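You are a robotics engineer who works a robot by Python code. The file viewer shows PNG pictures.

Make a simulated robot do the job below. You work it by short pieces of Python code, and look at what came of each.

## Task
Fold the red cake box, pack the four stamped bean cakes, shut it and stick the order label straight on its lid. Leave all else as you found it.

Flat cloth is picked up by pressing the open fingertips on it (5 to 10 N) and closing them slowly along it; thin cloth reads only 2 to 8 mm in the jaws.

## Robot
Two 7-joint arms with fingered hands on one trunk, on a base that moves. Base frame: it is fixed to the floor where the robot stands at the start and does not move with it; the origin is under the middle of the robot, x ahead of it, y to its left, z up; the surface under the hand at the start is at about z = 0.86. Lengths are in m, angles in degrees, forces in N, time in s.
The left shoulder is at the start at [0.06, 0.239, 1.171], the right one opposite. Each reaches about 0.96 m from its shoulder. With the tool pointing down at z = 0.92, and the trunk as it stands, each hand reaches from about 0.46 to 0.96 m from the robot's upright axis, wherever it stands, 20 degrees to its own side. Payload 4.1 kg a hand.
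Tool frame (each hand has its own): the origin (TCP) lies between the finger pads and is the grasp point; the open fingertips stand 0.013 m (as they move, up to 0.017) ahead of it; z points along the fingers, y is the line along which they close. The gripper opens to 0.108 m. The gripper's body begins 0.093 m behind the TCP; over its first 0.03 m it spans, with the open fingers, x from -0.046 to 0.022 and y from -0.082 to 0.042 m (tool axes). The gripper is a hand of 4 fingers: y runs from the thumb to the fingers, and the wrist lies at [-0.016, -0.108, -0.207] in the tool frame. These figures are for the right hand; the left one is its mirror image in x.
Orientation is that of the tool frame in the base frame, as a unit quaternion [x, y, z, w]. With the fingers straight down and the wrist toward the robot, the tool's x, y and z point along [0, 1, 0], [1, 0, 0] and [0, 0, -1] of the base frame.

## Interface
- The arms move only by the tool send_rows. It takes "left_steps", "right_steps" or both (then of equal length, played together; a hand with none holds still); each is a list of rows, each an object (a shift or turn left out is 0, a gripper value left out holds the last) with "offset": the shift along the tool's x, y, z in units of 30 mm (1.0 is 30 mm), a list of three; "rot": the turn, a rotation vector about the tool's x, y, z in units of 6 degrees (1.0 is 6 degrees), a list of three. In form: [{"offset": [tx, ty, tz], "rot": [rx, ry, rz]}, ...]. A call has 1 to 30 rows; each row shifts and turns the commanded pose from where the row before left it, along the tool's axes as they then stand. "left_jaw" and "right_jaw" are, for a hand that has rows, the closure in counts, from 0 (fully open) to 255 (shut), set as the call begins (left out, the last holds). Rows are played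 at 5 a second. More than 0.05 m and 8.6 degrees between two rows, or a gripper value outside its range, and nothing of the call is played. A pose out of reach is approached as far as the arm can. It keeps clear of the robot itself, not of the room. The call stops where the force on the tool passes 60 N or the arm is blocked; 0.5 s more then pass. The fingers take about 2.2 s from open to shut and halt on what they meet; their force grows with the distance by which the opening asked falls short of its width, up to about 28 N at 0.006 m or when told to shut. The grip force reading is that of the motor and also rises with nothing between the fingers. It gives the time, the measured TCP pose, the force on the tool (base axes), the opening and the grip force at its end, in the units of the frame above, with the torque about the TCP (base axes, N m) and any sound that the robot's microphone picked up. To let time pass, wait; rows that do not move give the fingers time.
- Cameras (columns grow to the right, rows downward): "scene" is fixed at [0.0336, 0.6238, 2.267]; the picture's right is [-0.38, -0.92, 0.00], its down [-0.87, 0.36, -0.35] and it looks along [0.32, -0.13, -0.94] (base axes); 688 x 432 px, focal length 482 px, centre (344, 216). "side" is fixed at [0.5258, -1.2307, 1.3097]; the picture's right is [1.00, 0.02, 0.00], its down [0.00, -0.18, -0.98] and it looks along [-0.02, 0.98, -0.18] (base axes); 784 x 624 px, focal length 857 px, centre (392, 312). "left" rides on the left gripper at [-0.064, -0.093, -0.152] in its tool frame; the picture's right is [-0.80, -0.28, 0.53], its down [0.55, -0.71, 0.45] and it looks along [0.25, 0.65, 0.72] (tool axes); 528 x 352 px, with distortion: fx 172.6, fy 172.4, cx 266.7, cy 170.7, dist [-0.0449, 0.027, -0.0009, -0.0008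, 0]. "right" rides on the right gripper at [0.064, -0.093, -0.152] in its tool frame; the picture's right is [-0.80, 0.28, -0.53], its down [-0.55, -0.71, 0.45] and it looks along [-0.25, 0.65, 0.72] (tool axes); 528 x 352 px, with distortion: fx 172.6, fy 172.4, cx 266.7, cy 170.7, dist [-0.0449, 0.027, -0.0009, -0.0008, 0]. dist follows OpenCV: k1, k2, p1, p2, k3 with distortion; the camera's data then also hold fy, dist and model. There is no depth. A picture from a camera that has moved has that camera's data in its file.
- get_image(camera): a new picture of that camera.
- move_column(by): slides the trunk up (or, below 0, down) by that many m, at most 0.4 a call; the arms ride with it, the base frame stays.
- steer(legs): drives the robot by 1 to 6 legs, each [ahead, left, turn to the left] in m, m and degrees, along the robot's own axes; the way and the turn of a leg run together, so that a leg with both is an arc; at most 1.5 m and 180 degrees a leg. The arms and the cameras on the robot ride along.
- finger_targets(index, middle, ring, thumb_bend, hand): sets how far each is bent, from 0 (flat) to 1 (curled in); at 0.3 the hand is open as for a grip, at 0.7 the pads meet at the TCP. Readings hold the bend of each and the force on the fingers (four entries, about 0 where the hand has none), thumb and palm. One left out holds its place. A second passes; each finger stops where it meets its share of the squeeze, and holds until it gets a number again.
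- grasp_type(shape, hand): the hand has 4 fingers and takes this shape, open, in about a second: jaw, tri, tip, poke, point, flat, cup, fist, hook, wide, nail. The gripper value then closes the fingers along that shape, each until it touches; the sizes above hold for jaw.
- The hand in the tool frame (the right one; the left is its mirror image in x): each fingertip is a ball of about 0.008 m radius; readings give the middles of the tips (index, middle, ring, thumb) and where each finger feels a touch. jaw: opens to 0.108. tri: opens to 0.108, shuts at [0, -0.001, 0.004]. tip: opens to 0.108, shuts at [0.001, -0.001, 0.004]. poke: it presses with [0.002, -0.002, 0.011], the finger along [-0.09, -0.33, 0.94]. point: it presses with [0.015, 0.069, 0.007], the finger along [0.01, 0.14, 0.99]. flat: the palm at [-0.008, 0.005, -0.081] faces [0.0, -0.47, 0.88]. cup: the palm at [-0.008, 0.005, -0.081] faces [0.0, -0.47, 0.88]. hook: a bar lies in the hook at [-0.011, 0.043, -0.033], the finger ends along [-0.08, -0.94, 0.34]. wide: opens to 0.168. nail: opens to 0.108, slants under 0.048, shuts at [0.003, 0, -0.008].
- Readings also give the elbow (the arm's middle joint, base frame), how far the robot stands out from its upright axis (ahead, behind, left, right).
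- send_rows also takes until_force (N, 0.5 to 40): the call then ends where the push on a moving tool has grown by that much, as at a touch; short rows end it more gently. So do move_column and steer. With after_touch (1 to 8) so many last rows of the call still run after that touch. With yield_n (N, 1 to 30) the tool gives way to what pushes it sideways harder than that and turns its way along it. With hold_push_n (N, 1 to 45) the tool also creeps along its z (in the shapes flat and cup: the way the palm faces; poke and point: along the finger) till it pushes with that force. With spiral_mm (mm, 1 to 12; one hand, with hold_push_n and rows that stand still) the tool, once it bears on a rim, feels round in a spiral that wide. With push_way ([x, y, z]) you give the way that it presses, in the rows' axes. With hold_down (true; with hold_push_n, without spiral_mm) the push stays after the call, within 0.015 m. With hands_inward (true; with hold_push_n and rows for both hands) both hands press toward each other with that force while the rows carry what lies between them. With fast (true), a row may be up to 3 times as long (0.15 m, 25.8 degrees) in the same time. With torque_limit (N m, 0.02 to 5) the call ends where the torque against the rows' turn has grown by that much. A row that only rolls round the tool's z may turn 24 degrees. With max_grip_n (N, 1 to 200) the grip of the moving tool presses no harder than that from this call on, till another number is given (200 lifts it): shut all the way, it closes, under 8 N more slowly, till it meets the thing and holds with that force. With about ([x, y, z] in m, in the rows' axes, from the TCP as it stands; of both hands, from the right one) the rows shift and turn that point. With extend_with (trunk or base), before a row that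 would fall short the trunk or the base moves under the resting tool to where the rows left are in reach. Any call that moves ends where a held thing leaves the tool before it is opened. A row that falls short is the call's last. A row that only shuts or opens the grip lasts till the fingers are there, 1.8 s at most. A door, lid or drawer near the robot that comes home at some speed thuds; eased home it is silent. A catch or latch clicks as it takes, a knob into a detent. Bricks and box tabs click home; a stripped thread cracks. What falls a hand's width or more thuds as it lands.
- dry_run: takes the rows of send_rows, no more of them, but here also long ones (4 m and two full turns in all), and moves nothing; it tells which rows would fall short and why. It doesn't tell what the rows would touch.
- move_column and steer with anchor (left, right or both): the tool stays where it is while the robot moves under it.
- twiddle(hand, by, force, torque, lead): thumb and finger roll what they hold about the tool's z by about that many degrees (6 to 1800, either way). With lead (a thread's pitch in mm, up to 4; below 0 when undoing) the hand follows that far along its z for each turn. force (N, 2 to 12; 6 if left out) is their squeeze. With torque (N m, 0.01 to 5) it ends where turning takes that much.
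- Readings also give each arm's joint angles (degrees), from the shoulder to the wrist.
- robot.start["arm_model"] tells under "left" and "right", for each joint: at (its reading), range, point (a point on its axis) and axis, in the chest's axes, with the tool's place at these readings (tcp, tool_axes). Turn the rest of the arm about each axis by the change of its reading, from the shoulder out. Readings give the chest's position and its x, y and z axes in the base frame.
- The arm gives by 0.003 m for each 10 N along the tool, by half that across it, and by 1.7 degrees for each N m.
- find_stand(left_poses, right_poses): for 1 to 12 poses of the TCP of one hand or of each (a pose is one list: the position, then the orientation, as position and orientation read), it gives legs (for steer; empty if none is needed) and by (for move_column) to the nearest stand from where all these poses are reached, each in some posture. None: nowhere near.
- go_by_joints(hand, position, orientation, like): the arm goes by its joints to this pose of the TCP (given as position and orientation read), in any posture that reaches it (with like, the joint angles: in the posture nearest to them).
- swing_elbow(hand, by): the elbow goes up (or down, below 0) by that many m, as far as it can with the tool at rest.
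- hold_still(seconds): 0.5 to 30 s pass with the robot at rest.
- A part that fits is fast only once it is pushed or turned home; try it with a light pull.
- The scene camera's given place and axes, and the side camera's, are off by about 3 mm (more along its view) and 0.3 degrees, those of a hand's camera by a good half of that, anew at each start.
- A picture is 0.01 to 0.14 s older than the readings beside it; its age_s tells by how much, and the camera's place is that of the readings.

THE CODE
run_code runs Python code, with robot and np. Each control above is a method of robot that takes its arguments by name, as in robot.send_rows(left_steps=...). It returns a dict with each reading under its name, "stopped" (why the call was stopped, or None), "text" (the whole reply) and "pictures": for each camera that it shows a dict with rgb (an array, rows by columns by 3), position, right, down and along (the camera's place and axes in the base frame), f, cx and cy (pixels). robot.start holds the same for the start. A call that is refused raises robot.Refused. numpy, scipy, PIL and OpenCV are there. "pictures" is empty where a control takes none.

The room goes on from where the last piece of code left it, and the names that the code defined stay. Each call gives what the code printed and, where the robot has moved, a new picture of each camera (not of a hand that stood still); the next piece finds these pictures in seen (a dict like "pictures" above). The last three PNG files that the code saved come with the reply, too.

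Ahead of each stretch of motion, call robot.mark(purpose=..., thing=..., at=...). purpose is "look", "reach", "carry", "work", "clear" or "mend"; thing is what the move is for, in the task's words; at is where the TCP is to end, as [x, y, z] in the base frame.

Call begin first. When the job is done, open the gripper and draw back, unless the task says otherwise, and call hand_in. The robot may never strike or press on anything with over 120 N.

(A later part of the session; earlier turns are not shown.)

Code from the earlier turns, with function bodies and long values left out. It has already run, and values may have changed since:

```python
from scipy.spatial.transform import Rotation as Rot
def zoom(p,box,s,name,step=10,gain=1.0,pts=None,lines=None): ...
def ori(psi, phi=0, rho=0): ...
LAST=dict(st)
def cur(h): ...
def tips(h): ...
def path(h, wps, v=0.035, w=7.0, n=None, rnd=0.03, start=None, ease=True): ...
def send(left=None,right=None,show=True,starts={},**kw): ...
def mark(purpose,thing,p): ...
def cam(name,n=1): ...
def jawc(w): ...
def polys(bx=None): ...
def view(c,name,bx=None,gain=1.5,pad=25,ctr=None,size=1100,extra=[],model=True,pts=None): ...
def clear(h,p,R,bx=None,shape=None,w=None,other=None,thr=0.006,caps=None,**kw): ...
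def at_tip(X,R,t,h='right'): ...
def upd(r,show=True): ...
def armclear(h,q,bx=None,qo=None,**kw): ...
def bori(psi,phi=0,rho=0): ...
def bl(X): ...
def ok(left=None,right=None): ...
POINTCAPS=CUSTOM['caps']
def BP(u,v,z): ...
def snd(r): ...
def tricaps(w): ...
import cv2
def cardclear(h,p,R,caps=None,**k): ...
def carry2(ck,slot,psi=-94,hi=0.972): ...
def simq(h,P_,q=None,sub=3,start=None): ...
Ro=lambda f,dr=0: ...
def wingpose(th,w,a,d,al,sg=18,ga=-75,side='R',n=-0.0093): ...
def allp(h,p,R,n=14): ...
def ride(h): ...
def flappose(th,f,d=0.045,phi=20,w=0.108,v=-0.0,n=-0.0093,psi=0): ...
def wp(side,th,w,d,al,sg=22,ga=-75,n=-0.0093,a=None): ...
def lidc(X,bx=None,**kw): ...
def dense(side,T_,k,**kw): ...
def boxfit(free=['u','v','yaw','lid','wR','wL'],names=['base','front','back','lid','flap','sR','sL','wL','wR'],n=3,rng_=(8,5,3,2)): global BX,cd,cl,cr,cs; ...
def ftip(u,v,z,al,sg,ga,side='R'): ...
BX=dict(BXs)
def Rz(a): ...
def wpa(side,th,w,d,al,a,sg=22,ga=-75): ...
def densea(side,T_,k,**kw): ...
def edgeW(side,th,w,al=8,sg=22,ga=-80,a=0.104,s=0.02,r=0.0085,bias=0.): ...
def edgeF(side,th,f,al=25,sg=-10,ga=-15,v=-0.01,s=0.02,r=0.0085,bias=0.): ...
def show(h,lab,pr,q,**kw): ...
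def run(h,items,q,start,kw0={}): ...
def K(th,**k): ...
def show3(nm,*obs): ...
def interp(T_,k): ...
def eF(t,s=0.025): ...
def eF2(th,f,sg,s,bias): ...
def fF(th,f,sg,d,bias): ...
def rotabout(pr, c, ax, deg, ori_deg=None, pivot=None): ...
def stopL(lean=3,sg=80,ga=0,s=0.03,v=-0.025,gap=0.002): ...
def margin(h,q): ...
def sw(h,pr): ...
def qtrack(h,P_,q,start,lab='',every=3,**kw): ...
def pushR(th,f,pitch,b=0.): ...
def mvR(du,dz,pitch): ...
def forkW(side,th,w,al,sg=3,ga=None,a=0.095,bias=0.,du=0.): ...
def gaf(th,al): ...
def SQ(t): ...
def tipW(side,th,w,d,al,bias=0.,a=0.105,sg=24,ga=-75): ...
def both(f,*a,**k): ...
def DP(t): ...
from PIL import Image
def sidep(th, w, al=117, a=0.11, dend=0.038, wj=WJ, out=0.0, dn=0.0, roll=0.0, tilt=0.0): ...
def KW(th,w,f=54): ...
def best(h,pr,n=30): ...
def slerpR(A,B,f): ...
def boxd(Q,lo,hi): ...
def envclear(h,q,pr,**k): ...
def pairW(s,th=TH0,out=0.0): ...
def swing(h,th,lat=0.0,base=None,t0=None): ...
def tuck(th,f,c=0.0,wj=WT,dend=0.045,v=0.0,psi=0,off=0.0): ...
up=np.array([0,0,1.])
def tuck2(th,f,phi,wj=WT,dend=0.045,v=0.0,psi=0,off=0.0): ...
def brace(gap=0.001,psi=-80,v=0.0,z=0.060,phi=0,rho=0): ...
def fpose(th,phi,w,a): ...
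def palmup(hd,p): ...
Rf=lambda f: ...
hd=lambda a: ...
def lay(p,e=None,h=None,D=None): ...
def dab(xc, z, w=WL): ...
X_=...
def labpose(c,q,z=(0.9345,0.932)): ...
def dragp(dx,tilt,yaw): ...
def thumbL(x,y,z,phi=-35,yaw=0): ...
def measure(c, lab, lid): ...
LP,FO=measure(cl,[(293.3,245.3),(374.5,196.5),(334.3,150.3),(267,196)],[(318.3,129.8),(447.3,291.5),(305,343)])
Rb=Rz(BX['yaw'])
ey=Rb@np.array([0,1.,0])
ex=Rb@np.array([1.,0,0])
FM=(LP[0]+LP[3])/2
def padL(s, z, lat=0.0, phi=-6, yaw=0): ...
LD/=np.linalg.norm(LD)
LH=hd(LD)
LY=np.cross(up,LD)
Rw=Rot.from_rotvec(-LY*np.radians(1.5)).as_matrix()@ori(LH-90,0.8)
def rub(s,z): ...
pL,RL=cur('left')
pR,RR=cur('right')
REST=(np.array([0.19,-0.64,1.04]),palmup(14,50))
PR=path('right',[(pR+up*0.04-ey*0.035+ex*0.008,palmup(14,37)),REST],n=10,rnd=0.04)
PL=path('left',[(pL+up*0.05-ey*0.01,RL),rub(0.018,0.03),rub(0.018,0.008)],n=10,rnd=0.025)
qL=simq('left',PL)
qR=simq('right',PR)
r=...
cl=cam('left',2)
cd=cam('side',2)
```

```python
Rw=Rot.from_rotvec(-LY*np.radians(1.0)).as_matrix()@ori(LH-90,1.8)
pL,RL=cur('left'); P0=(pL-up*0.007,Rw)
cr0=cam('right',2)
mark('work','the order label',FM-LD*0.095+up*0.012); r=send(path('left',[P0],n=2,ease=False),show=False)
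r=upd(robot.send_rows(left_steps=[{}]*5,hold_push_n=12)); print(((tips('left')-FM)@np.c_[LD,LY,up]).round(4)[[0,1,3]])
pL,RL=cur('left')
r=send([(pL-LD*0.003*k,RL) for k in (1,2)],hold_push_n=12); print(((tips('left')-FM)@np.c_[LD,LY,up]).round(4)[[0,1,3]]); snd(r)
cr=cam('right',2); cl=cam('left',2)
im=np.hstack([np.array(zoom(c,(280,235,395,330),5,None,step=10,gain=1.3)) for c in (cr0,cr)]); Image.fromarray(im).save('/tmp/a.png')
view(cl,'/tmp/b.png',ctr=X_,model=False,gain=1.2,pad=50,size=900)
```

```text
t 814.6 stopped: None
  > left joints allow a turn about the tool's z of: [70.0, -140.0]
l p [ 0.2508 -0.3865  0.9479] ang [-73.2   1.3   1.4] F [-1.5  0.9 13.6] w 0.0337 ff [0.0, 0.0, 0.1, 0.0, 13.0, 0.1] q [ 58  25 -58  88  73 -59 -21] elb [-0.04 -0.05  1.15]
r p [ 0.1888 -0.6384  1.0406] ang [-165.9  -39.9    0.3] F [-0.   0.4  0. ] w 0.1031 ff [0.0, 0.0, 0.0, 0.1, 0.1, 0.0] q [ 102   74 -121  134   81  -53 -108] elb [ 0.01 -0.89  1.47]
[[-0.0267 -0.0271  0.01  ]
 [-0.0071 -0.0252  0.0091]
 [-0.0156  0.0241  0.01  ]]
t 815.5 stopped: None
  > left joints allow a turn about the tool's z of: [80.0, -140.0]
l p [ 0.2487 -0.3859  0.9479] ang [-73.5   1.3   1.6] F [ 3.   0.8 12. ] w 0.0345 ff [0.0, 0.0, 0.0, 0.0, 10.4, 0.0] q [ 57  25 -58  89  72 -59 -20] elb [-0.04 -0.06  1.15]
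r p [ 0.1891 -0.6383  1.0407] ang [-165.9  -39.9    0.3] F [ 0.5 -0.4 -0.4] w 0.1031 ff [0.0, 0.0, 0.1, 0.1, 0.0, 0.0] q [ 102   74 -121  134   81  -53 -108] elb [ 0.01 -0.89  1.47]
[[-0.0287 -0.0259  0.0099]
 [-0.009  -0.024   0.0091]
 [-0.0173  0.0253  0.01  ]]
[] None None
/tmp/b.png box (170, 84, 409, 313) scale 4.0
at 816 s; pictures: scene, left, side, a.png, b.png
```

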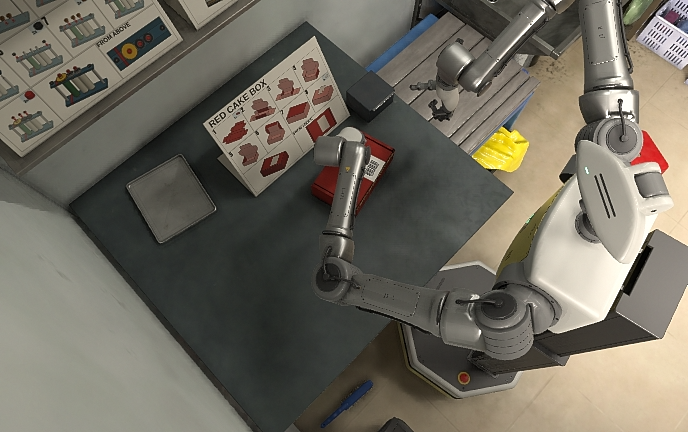

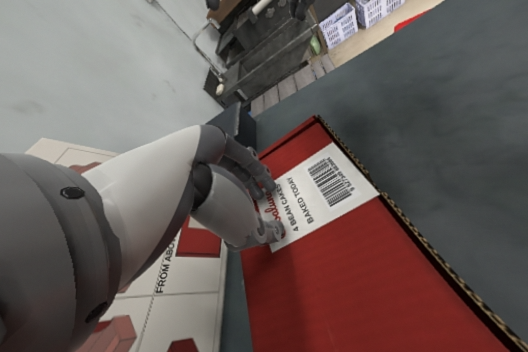

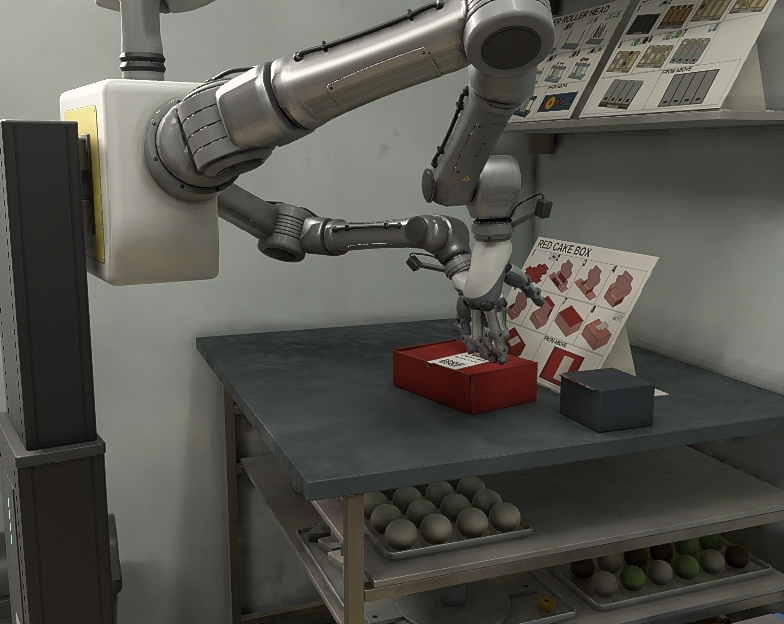

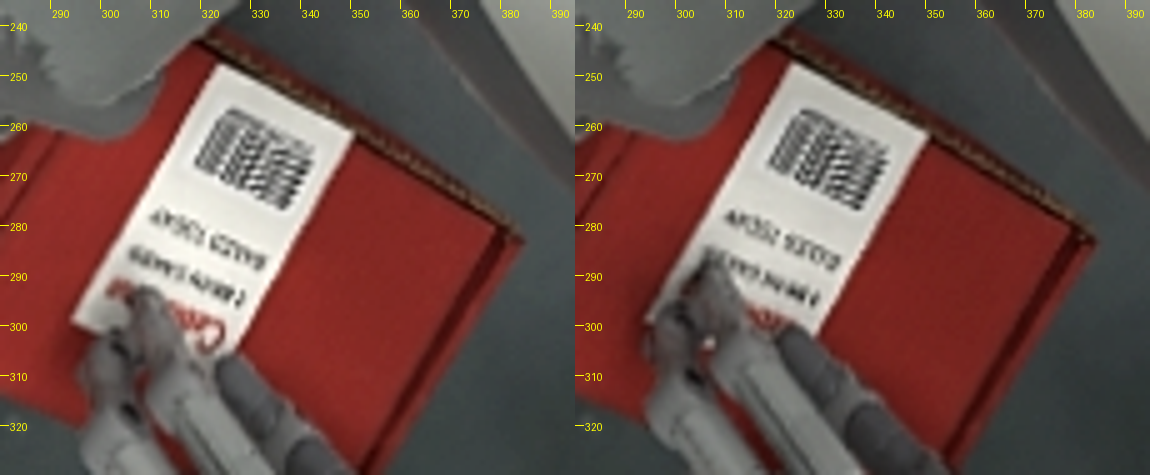

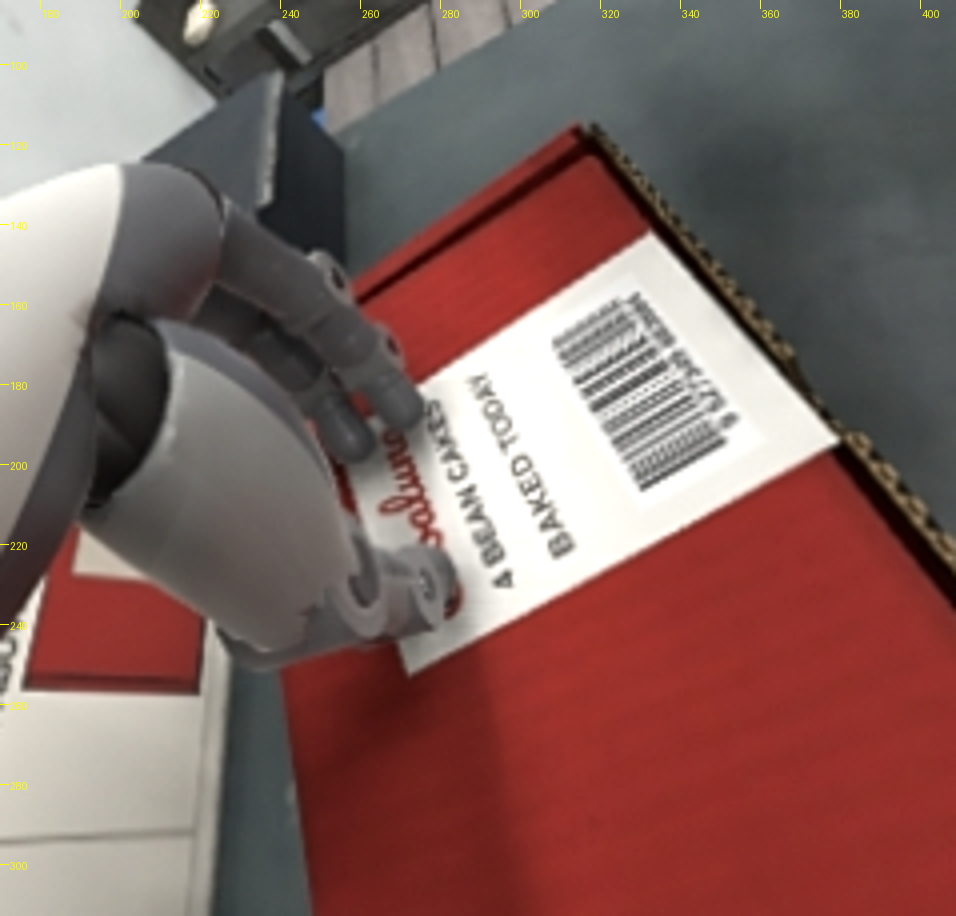

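```python
def tabc(c):
    g=c['rgb'][240:290,305:360].astype(float); m=(g[...,1]>0.55*g[...,0])&(g[...,1]>110); m=cv2.morphologyEx(m.astype(np.uint8),cv2.MORPH_CLOSE,np.ones((9,9),np.uint8))>0
    yy,xx=np.nonzero(m[:, 10:]); k=yy*0.87-xx*0.5; return np.percentile(k,3)
t0_=tabc(cr); pL,RL=cur('left'); dn=-LD-up*0.024
r=send([(pL+dn*d,RL) for d in (0.006,0.014)],hold_push_n=12); s_=-((tips('left')[3]-FM)@LD); t1_=tabc(cam('right',1)); print(s_,t0_,t1_)
if abs(t1_-t0_)<0.8 and s_>0.024:
    pL,RL=cur('left'); D_=0.104-s_
    r=send([(pL+dn*d,RL) for d in np.linspace(0,D_,10)[1:]],hold_push_n=12); snd(r)
print(((tips('left')-FM)@np.c_[LD,LY,up]).round(4)[[0,1,3]])
cr=cam('right',2); cl=cam('left',2)
im=np.hstack([np.array(zoom(c,(280,235,395,330),5,None,step=10,gain=1.3)) for c in (cr0,cr)]); Image.fromarray(im).save('/tmp/a.png')
view(cl,'/tmp/b.png',ctr=X_,model=False,gain=1.2,pad=50,size=900)
```

```text
t 816.3 stopped: None
  > left joints allow a turn about the tool's z of: [90.0, -140.0]
l p [ 0.2341 -0.3922  0.9488] ang [-73.4   1.4   1.7] F [ 2.6  1.6 11. ] w 0.0325 ff [0.1, 0.0, 0.0, 0.1, 12.3, 0.0] q [ 56  26 -59  92  70 -59 -18] elb [-0.05 -0.05  1.14]
r p [ 0.1891 -0.6382  1.0408] ang [-165.9  -39.9    0.3] F [ 0.6  0.1 -0.6] w 0.1031 ff [0.0, 0.0, 0.1, 0.0, 0.0, 0.0] q [ 102   74 -121  134   81  -53 -108] elb [ 0.01 -0.89  1.46]
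0.03328004844506701 2.6943999999999995 2.5656000000000003
t 818.6 stopped: None
  > left joints allow a turn about the tool's z of: [180.0, -120.0]
l p [ 0.1661 -0.4115  0.9451] ang [-73.4   1.6   1.7] F [ 3.5  0.7 11. ] w 0.0341 ff [0.0, 0.0, 0.0, 0.1, 11.4, 0.1] q [ 51  28 -61 106  61 -60  -7] elb [-0.07 -0.03  1.12]
r p [ 0.1892 -0.6382  1.0408] ang [-165.9  -39.9    0.3] F [-0.4  0.3 -1.3] w 0.1031 ff [0.1, 0.0, 0.1, 0.1, 0.0, 0.1] q [ 102   74 -121  134   81  -53 -108] elb [ 0.01 -0.89  1.46]
[] None None
[[-0.1151 -0.027   0.0072]
 [-0.0955 -0.0251  0.0065]
 [-0.1042  0.0232  0.0076]]
/tmp/b.png box (111, 131, 326, 346) scale 4.0
at 819 s; pictures: scene, left, side, a.png, b.png
```

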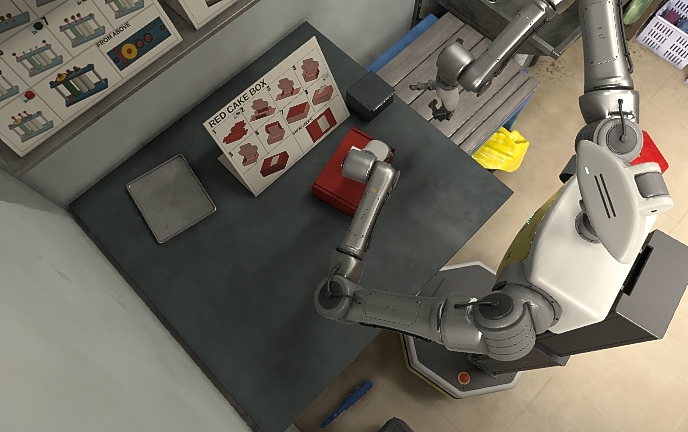

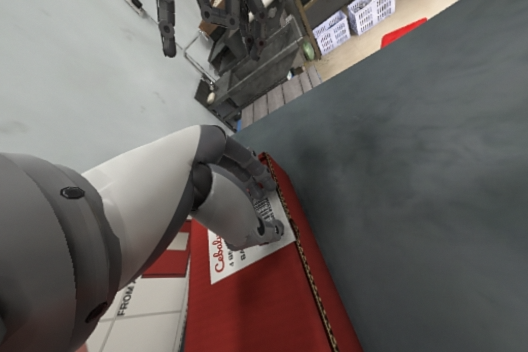

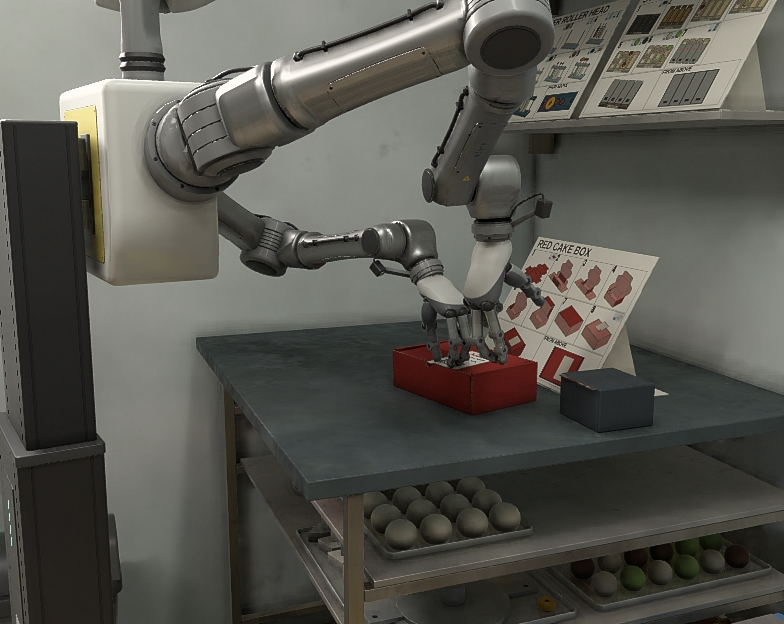

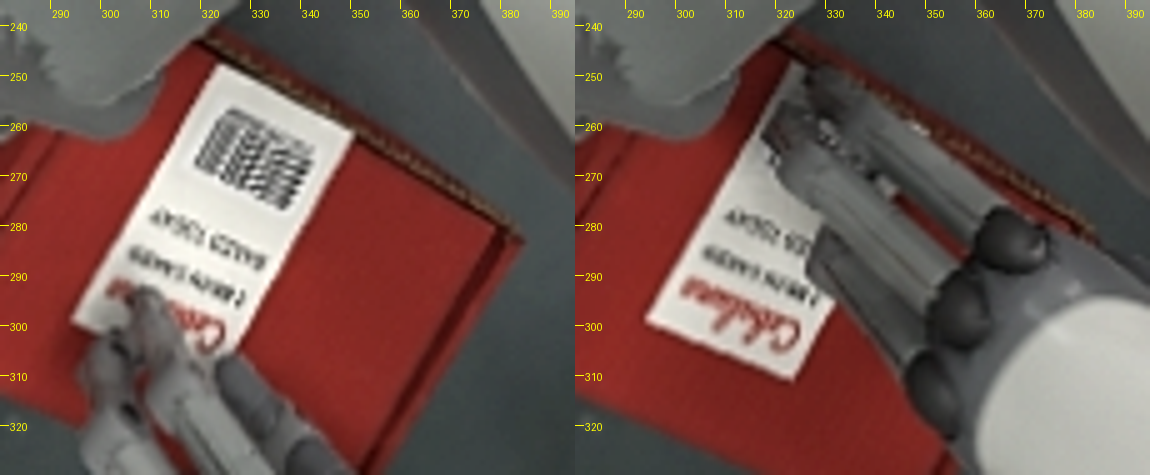

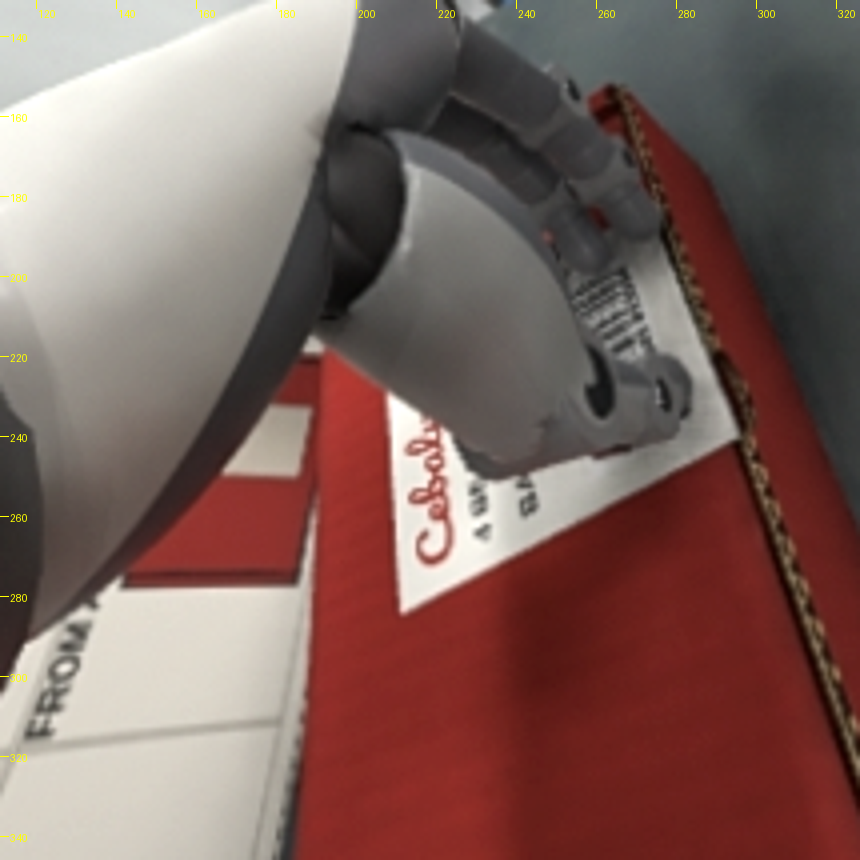

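```python
pL,RL=cur('left'); mid=(tips('left')[1]+tips('left')[3])/2; Rr=Rot.from_rotvec(-LY*np.radians(1.0)).as_matrix()@ori(LH-90,-3.5)
def rb(d,f):
    R=slerpR(RL,Rr,f); return (mid-dn*d+R@RL.T@(pL-mid),R)
PL=[rb(0.002,0.5),rb(0.005,1)]+[rb(d,1) for d in np.linspace(0.005,0.091,10)[1:]]
print(clear('left',*PL[1],caps=tricaps(0.034),thr=0.004))
if ok(PL):
    mark('work','the order label',PL[-1][0]); r=send(PL,hold_push_n=12); snd(r); print(((tips('left')-FM)@np.c_[LD,LY,up]).round(4)[[0,1,3]])
    if r['stopped'] is None:
        pL,RL=cur('left'); END=(np.array([0.17,-0.12,1.09]),ori(-65,8))
        PL=path('left',[(pL+up*0.06+ey*0.01,RL),END],v=0.035,w=5,rnd=0.04); qL=simq('left',PL)
        bad=[clear('left',*x,caps=tricaps(min(0.108,0.034+0.01*(i+1))),thr=0.004).split('|')[0] for i,x in enumerate(PL)]; print(bad,qL[-1][0].round(0),qL[-1][2][3].round(2),armclear('left',qL[-1][0]),cardclear('left',*PL[3],caps=tricaps(0.108)))
        print(ok(PL))
cr=cam('right',2)
im=np.hstack([np.array(zoom(c,(280,235,395,330),5,None,step=10,gain=1.3)) for c in (cr0,cr)]); Image.fromarray(im).save('/tmp/a.png')
```

```text
i3-front 2, i3-lid -2, m3-lid -2, t3-lid 3, i3-flap -2, | other palm-r2 149
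t 821.3 stopped: None
  > left joints allow a turn about the tool's z of: [60.0, -140.0]
l p [ 0.2504 -0.3891  0.9478] ang [-73.6  -2.1   0.5] F [-3.4 -1.3 11.7] w 0.0345 ff [4.7, 7.5, 0.0, 0.0, 0.1, 0.1] q [ 59  23 -59  86  73 -62 -20] elb [-0.03 -0.07  1.15]
r p [ 0.189  -0.6382  1.0411] ang [-165.9  -39.9    0.3] F [ 0.8 -0.7  0.5] w 0.1031 ff [0.1, 0.0, 0.0, 0.1, 0.0, 0.0] q [ 102   74 -121  134   82  -53 -108] elb [ 0.01 -0.89  1.46]
[] None None
[[-0.0285 -0.0294  0.0086]
 [-0.0101 -0.0272  0.0089]
 [-0.0168  0.022   0.0114]]
['', '', '', '', '', '', '', '', '', '', ''] [ 45.  61. -34. 109.  99. -65. -29.] [-0.19  0.14  1.22] arm: table 295 box 391(tL) other 349 wall 143 card m3 186
True
at 821 s; pictures: scene, left, side, a.png
```

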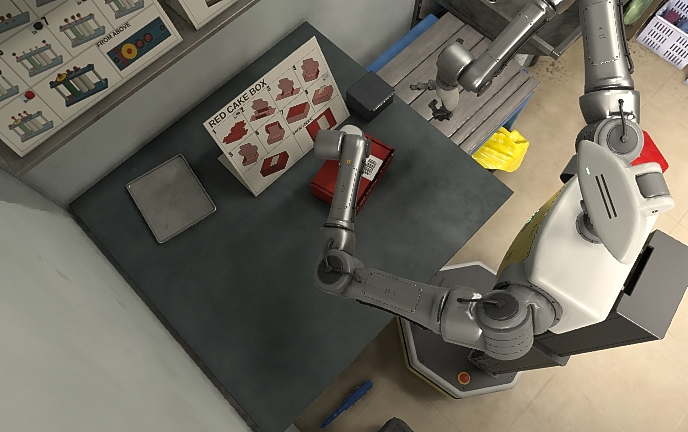

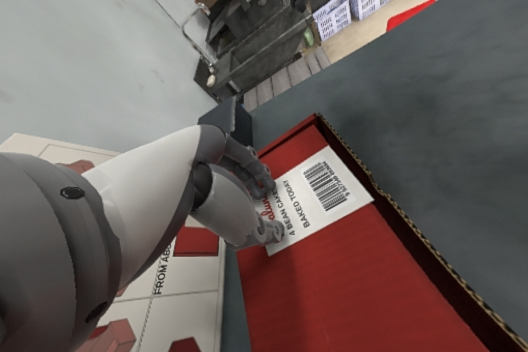

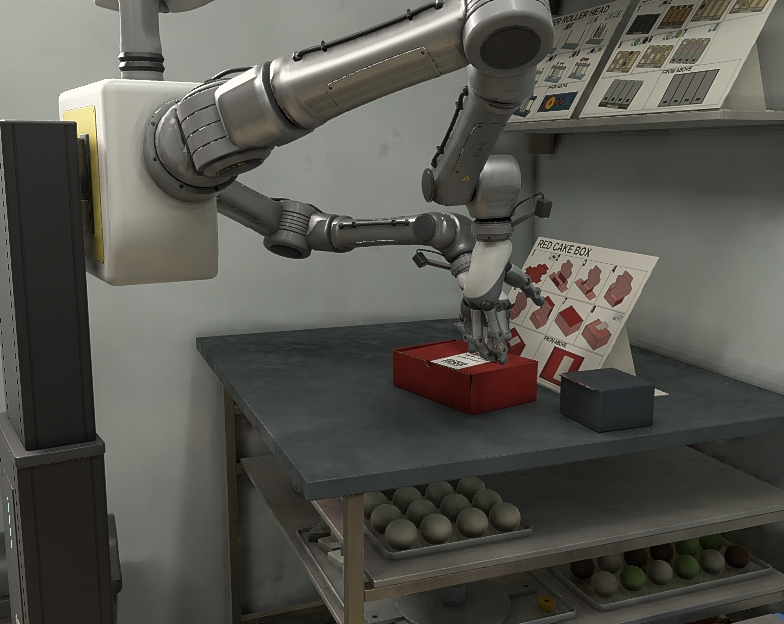

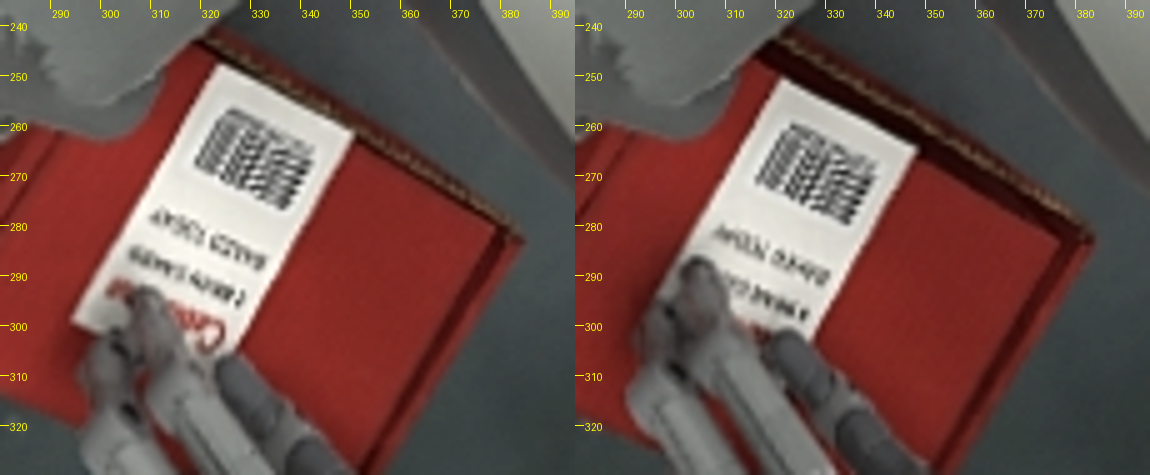

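```python
pL,RL=cur('left')
PL=[(pL+dn*d,RL) for d in (0.004,0.010,0.016,0.021,0.024)]
mark('mend','the lid of the box',PL[-1][0]); r=send(PL,hold_push_n=12); snd(r); print(((tips('left')-FM)@np.c_[LD,LY,up]).round(4)[[0,1,3]])
cr=cam('right',2); cl=cam('left',2)
im=np.hstack([np.array(zoom(c,(280,235,395,330),5,None,step=10,gain=1.3)) for c in (cr0,cr)]); Image.fromarray(im).save('/tmp/a.png')
view(cl,'/tmp/b.png',model=False,gain=1.2,pad=20,size=900)
```

```text
t 822.8 stopped: None
  > left joints allow a turn about the tool's z of: [80.0, -130.0]
l p [ 0.2312 -0.3944  0.9477] ang [-72.8  -2.2   1. ] F [ 3.1  0.6 13.5] w 0.0322 ff [6.3, 5.7, 0.0, 0.1, 0.0, 0.0] q [ 57  24 -60  91  69 -62 -15] elb [-0.04 -0.06  1.15]
r p [ 0.1893 -0.638   1.041 ] ang [-165.9  -39.9    0.3] F [0.3 0.2 0. ] w 0.1031 ff [0.1, 0.1, 0.0, 0.0, 0.0, 0.0] q [ 102   74 -121  134   81  -53 -108] elb [ 0.01 -0.89  1.46]
[] None None
[[-0.0474 -0.0256  0.0091]
 [-0.0297 -0.0267  0.0089]
 [-0.0371  0.0224  0.0113]]
/tmp/b.png box (198, 98, 528, 352) scale 2.5
at 823 s; pictures: scene, left, side, a.png, b.png
```

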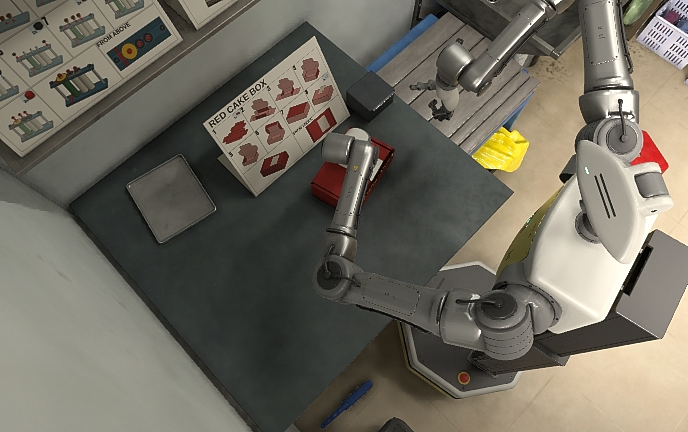

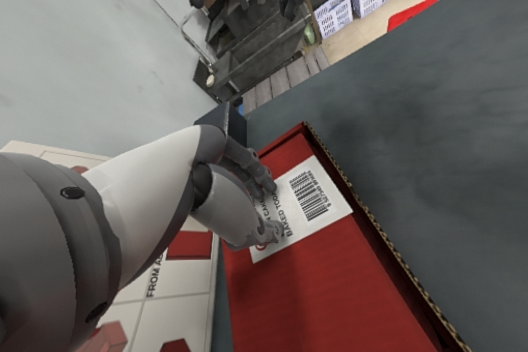

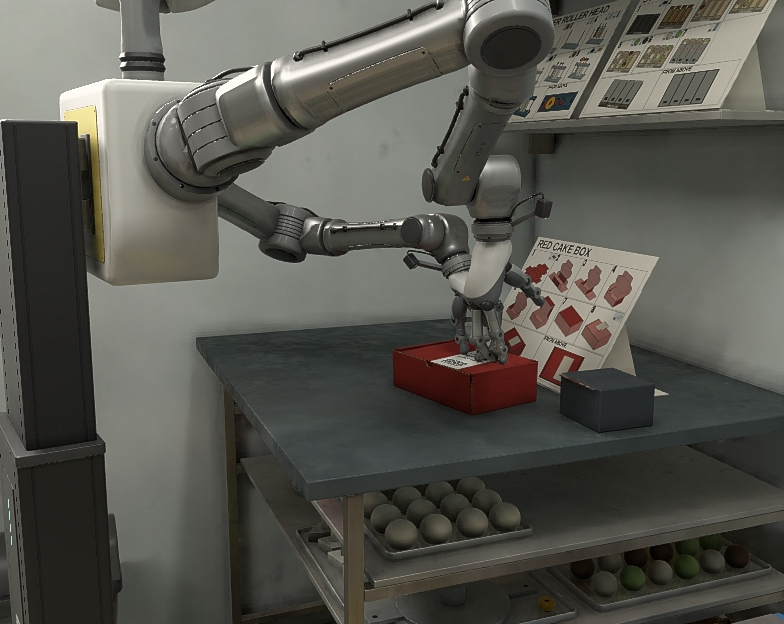

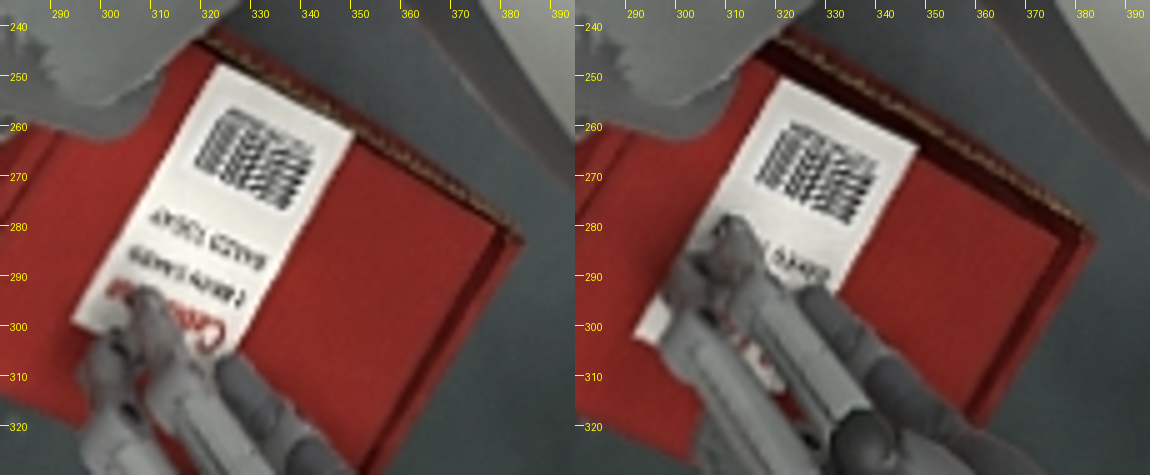

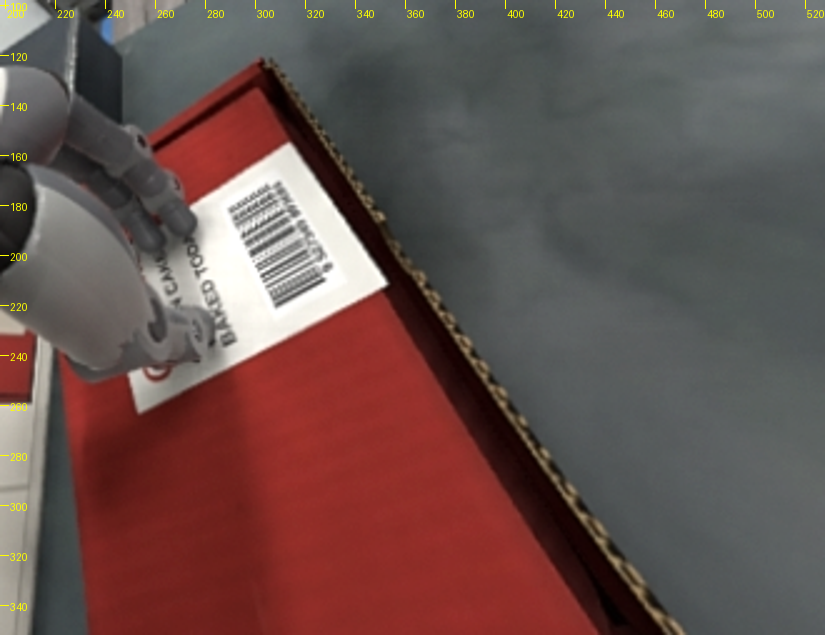

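```python
cd=cam('side',6); cs=cam('scene',4); cr=cam('right',3)
zoom(cd,(460,335,560,425),11,'/tmp/a.png',step=10,gain=1.6,lines=[np.array(l) for l in [polys()['back'],polys()['sR']]])
zoom(cs,(300,115,400,225),9,'/tmp/b.png',step=10,gain=1.2)
zoom(cr,(235,235,395,352),7,'/tmp/c.png',step=10,gain=1.5)
```

```text
at 823 s; pictures: a.png, b.png, c.png
```

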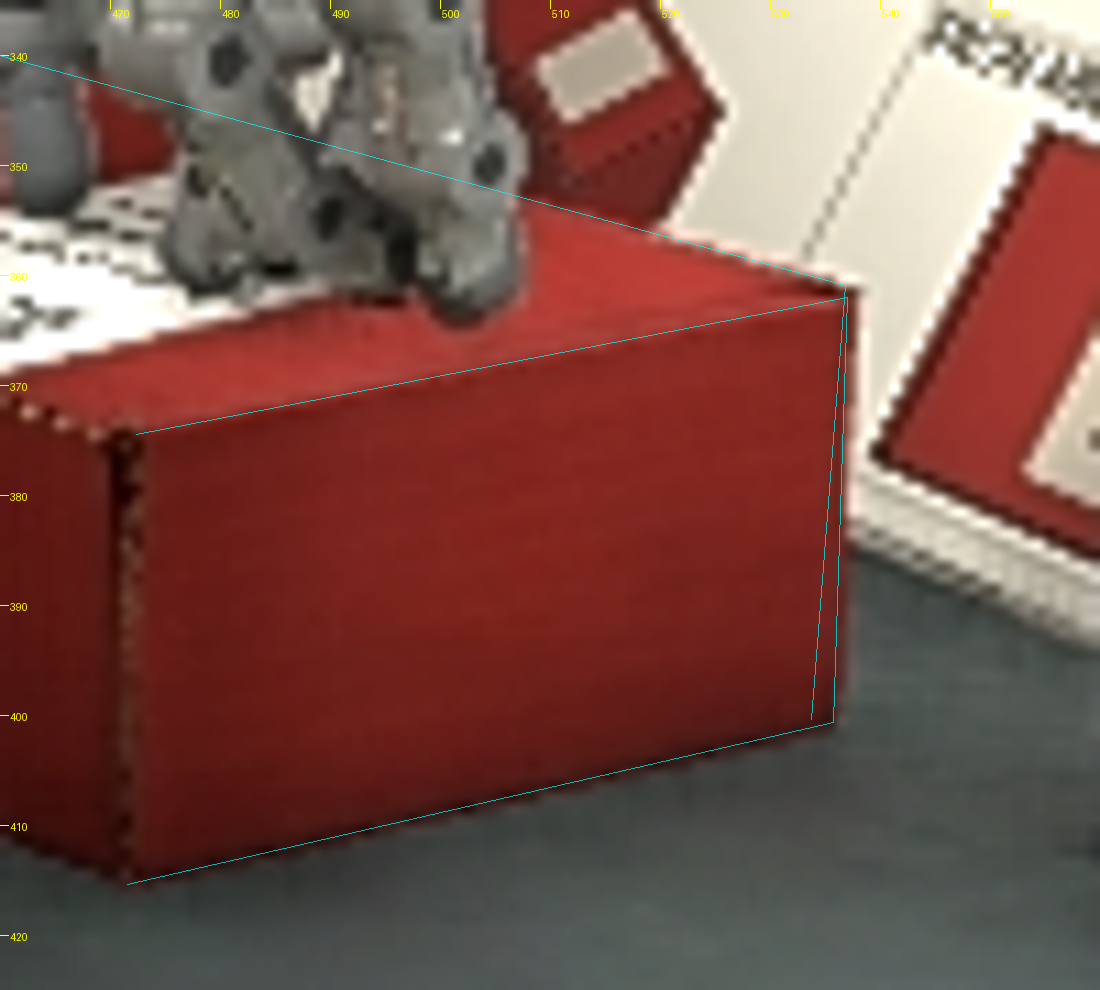

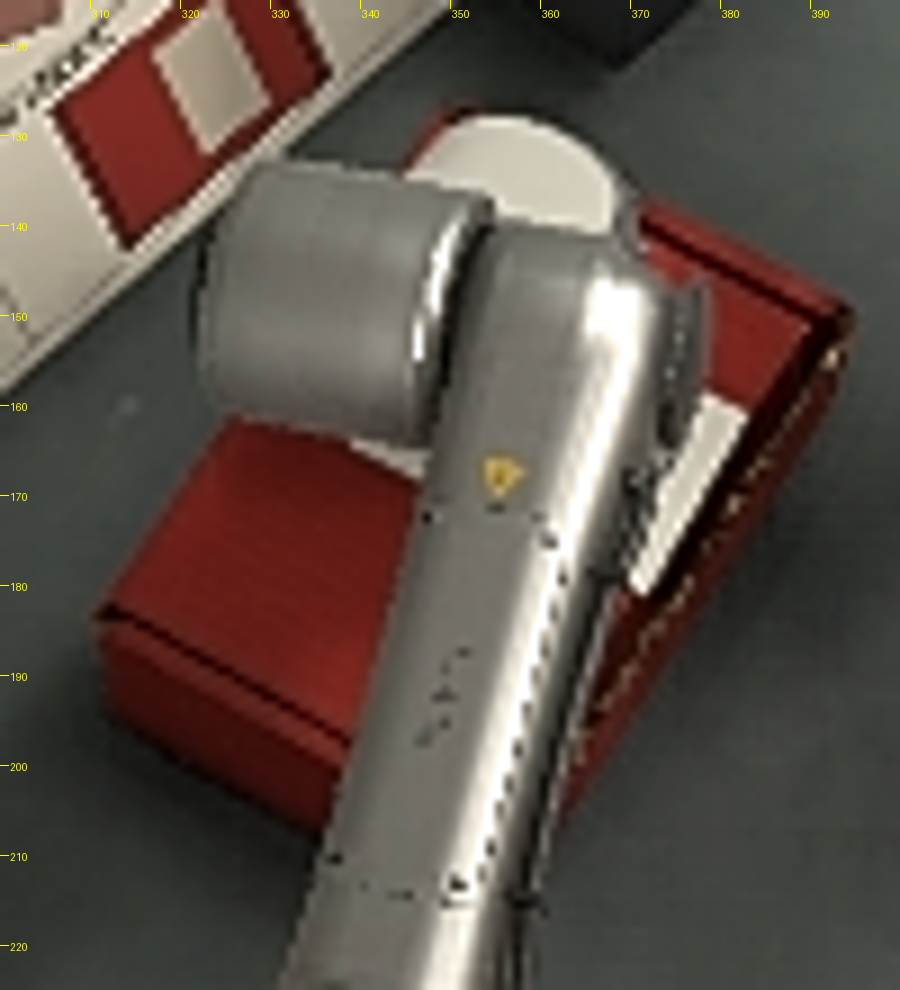

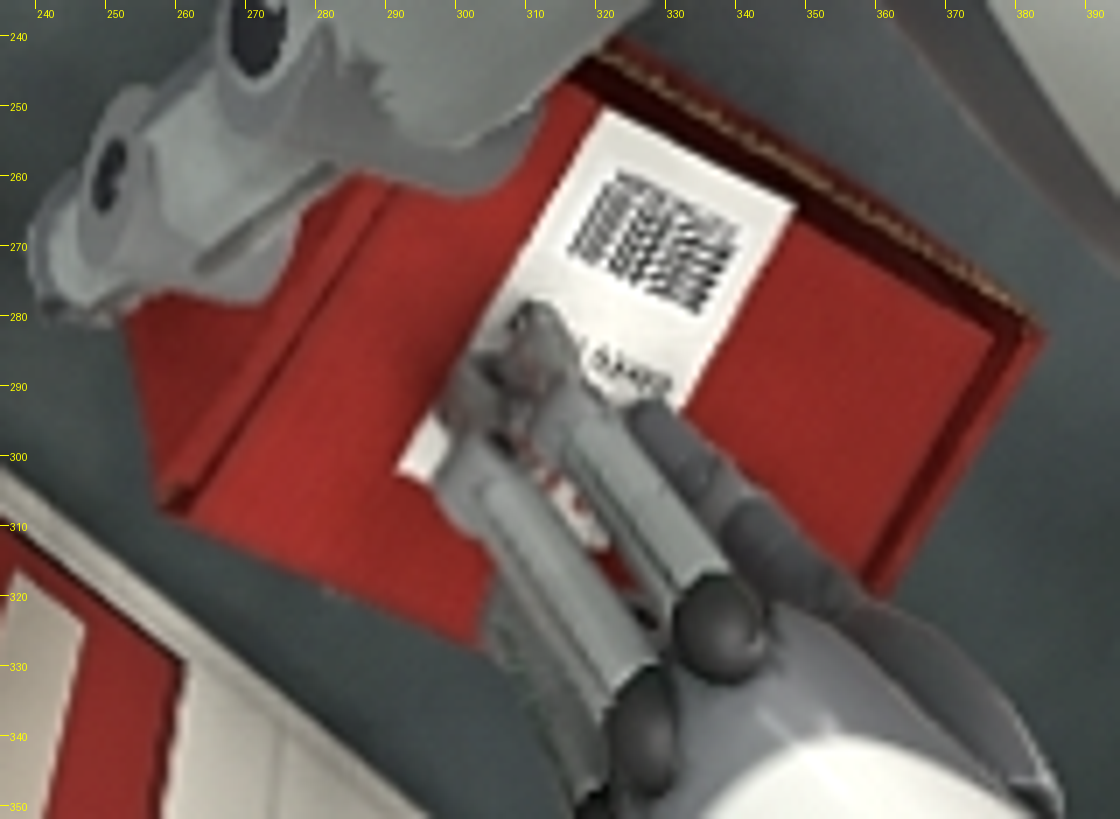

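```python
BX.update(back=83,front=87.5); BX['lid']=91.5+90-83; BX['flap']=80
boxfit(free=['u','v','yaw','back','front'],names=['base','front','back','sR','sL'],n=2,rng_=(3,2)); BX['lid']=91.5+90-BX['back']
view(cs,'/tmp/a.png',size=900,gain=1.2)
Rb=Rz(BX['yaw']); ey=Rb@np.array([0,1.,0]); ex=Rb@np.array([1.,0,0])
pL,RL=cur('left'); pR,RR=cur('right')
xb=0.0765+0.0745*np.cos(np.radians(BX['back']))+0.0012
Rq=bori(-82,8); BL_=at_tip(BP(xb+0.009+0.006,-0.028,0.058),Rq,(0.009,0.008,0.004),'left')
PL=path('left',[(pL+up*0.035+ex*0.015,RL),(BL_[0]+up*0.05+ex*0.004,Rq),BL_],n=13,rnd=0.025)
xf=-(0.0765+0.063*np.cos(np.radians(BX['front']))+0.0012)
FR_=(BP(xf-0.0165-0.004,-0.03,0.060),palmup(BX['yaw'],35))
PR=path('right',[(FR_[0]-ex*0.012-ey*0.06+up*0.055,palmup(BX['yaw'],43)),(FR_[0]-ex*0.010-ey*0.01+up*0.008,palmup(BX['yaw'],36)),FR_],n=13,rnd=0.03)
qL=simq('left',PL); qR=simq('right',PR)
for i in range(13):
    cR=tricaps(max(0,0.103-0.0095*max(0,i-1))); cL=tricaps(max(0,0.033-0.0095*max(0,i-1)))
    print(i,'L',clear('left',*PL[i],caps=cL,thr=0.01,other=PR[i]),cardclear('left',*PL[i],caps=cL),'|| R',qR[i][0].round(0),'sw%.3f'%sw('right',PR[i]),clear('right',*PR[i],caps=cR,thr=0.012,other=PL[i]).split('|')[0],armclear('right',qR[i][0],qo=qL[i][0]))
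print(ok(PL,PR))
```

```text
{'u': 0.2228, 'v': -0.3692, 'yaw': 14.3, 'back': 81.1, 'front': 86.4} n 319 med 0.41
theta 89.6
/tmp/a.png box (285, 100, 421, 243) scale 6.5
0 L i3-lid 8, m3-lid 8, | other palm-t3 162 card r1 157 || R [ 102.   73. -121.  134.   80.  -53. -105.] sw0.424  arm: table 355 box 306(sR) other 217 wall 927
1 L | other palm-t3 143 card r1 159 || R [ 100.   70. -120.  135.   76.  -53. -100.] sw0.416  arm: table 345 box 293(sR) other 195 wall 910
2 L | other palm-t3 130 card r1 156 || R [  99.   68. -120.  136.   72.  -53.  -95.] sw0.409  arm: table 335 box 281(sR) other 178 wall 891
3 L | other palm-t3 125 card r1 146 || R [  97.   65. -119.  136.   68.  -53.  -90.] sw0.404  arm: table 325 box 270(front) other 171 wall 872
4 L | other i1-t3 125 card r1 133 || R [  96.   62. -118.  137.   65.  -54.  -85.] sw0.399  arm: table 315 box 261(front) other 168 wall 853
5 L | other i1-t3 128 card r1 120 || R [  94.   59. -118.  137.   62.  -55.  -80.] sw0.396  arm: table 305 box 253(front) other 168 wall 834
6 L | other i1-t3 136 card r1 107 || R [  93.   56. -117.  136.   59.  -56.  -76.] sw0.394  arm: table 295 box 246(front) other 171 wall 816
7 L | other i1-t3 146 card r1 93 || R [  91.   52. -116.  136.   56.  -58.  -73.] sw0.394  arm: table 284 box 238(front) other 178 wall 798
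8 L | other i1-t3 156 card r1 82 || R [  89.   49. -116.  135.   53.  -59.  -69.] sw0.394  arm: table 270 box 228(front) other 185 wall 781
9 L | other i1-t3 162 card r1 72 || R [  87.   46. -116.  134.   48.  -61.  -65.] sw0.394  arm: table 251 box 217(front) other 191 wall 767
10 L | other i1-t3 163 card r1 65 || R [  85.   42. -116.  132.   43.  -64.  -62.] sw0.397  arm: table 231 box 204(front) other 186 wall 753
11 L i2-back 8, i3-back 8, i2-lid 8, i3-lid 8, | other cam-t3 152 card r1 58 || R [  83.   39. -116.  130.   40.  -65.  -59.] sw0.404 t3-front 10,  arm: table 212 box 191(front) other 176 wall 739
12 L i2-back 6, i3-back 7, i2-lid 6, i3-lid 7, | other cam-t3 143 card r1 55 || R [  82.   38. -116.  128.   40.  -65.  -59.] sw0.412 t3-front 6,  arm: table 204 box 183(front) other 168 wall 731
True
at 823 s; pictures: scene, side, a.png
```

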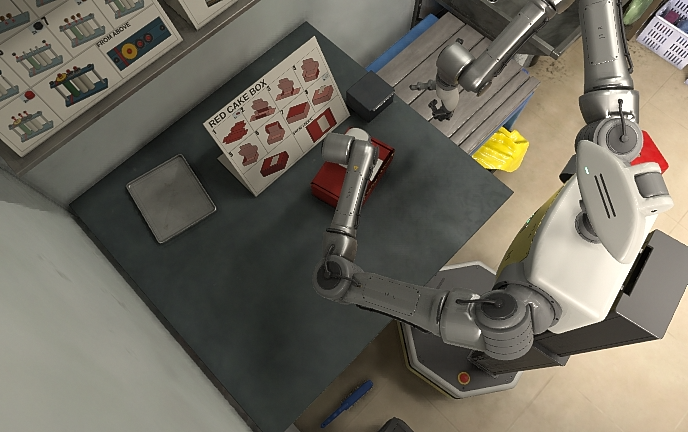

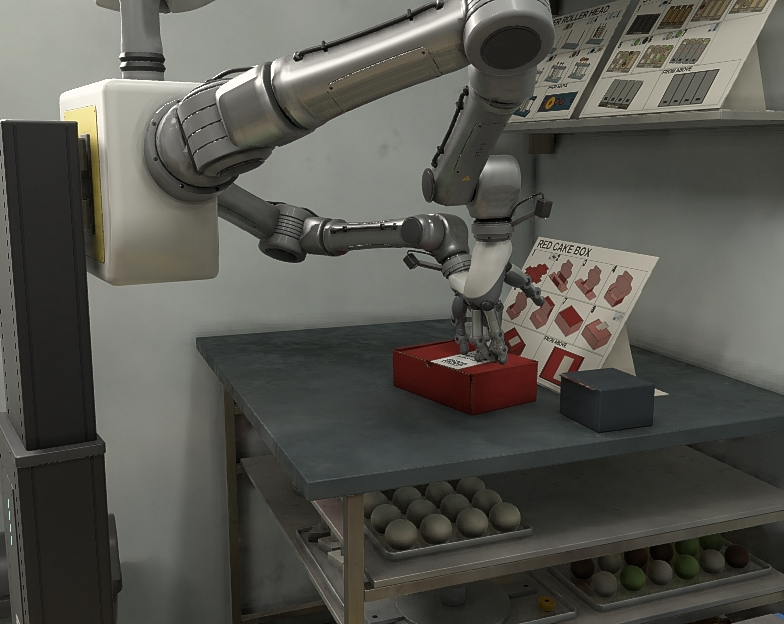

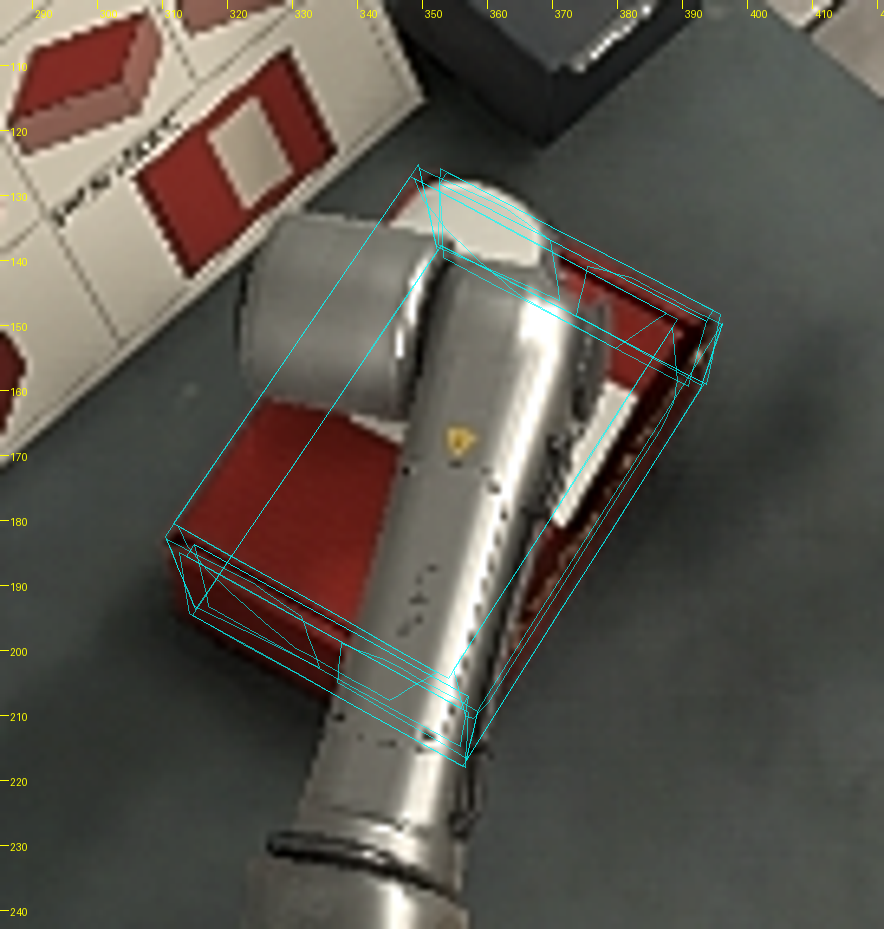

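```python
BL_=(BL_[0]+up*0.003,BL_[1])
PL=path('left',[(pL+up*0.038+ex*0.012,RL),(BL_[0]+up*0.05+ex*0.004,Rq),BL_],n=14,rnd=0.025)
PR=path('right',[(FR_[0]-ex*0.014-ey*0.06+up*0.055,palmup(BX['yaw'],43)),(FR_[0]-ex*0.012-ey*0.01+up*0.008,palmup(BX['yaw'],36)),FR_],n=15,rnd=0.03)
if ok(PL,PR):
    mark('mend','the back wall of the box',BL_[0]); r=send(PL,PR,left_jaw=255,right_jaw=255); snd(r)
    print(bl(tips('left')).round(4),bl(tips('right')).round(4))
    boxfit(free=['u','v','yaw','back','front'],names=['base','front','back','sR','sL'],n=2,rng_=(3,2)); BX['lid']=91.5+90-BX['back']
    view(cl,'/tmp/a.png',size=900,gain=1.2,model=False); view(cr,'/tmp/b.png',size=900,gain=1.2,model=False); view(cd,'/tmp/c.png',size=1100,gain=1.4,model=False)
```

```text
t 826.3 stopped: None
  > left joints allow a turn about the tool's z of: [20.0, -150.0]
  > right joints allow a turn about the tool's z of: [160.0, -120.0]
l p [ 0.3333 -0.3599  0.9182] ang [-68.    6.9  -0.2] F [-0.2 -0.   0.5] w 0.0001 ff [0.0, 0.1, 0.1, 0.1, 0.0, 0.0] q [ 59  18 -51  63  82 -55 -39] elb [-0.02 -0.1   1.15]
r p [ 0.1333 -0.4233  0.9224] ang [-166.   -54.9   -0. ] F [-1.5 -1.2  2.1] w 0.0434 ff [0.0, 0.1, 0.0, 0.0, 2.4, 0.0] q [  82   38 -116  128   39  -66  -59] elb [ 0.11 -0.71  1.31]
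[] None None
[[ 0.0984 -0.0272  0.0528]
 [ 0.1179 -0.0055  0.0587]
 [ 0.1354 -0.0027  0.1252]
 [ 0.107  -0.0224  0.0584]] [[-0.1306 -0.0397  0.0103]
 [-0.1021 -0.02    0.0515]
 [-0.1445 -0.003   0.1014]
 [-0.0837 -0.0284  0.0787]]
{'u': 0.2236, 'v': -0.3694, 'yaw': 14.1, 'back': 82.4, 'front': 84.8} n 351 med 0.4
theta 92.8
/tmp/a.png box (243, 23, 528, 352) scale 2.5
/tmp/b.png box (81, 135, 372, 352) scale 3.0
/tmp/c.png box (367, 313, 564, 440) scale 5.5
at 828 s; pictures: scene, right, left, side, a.png, b.png, c.png
```

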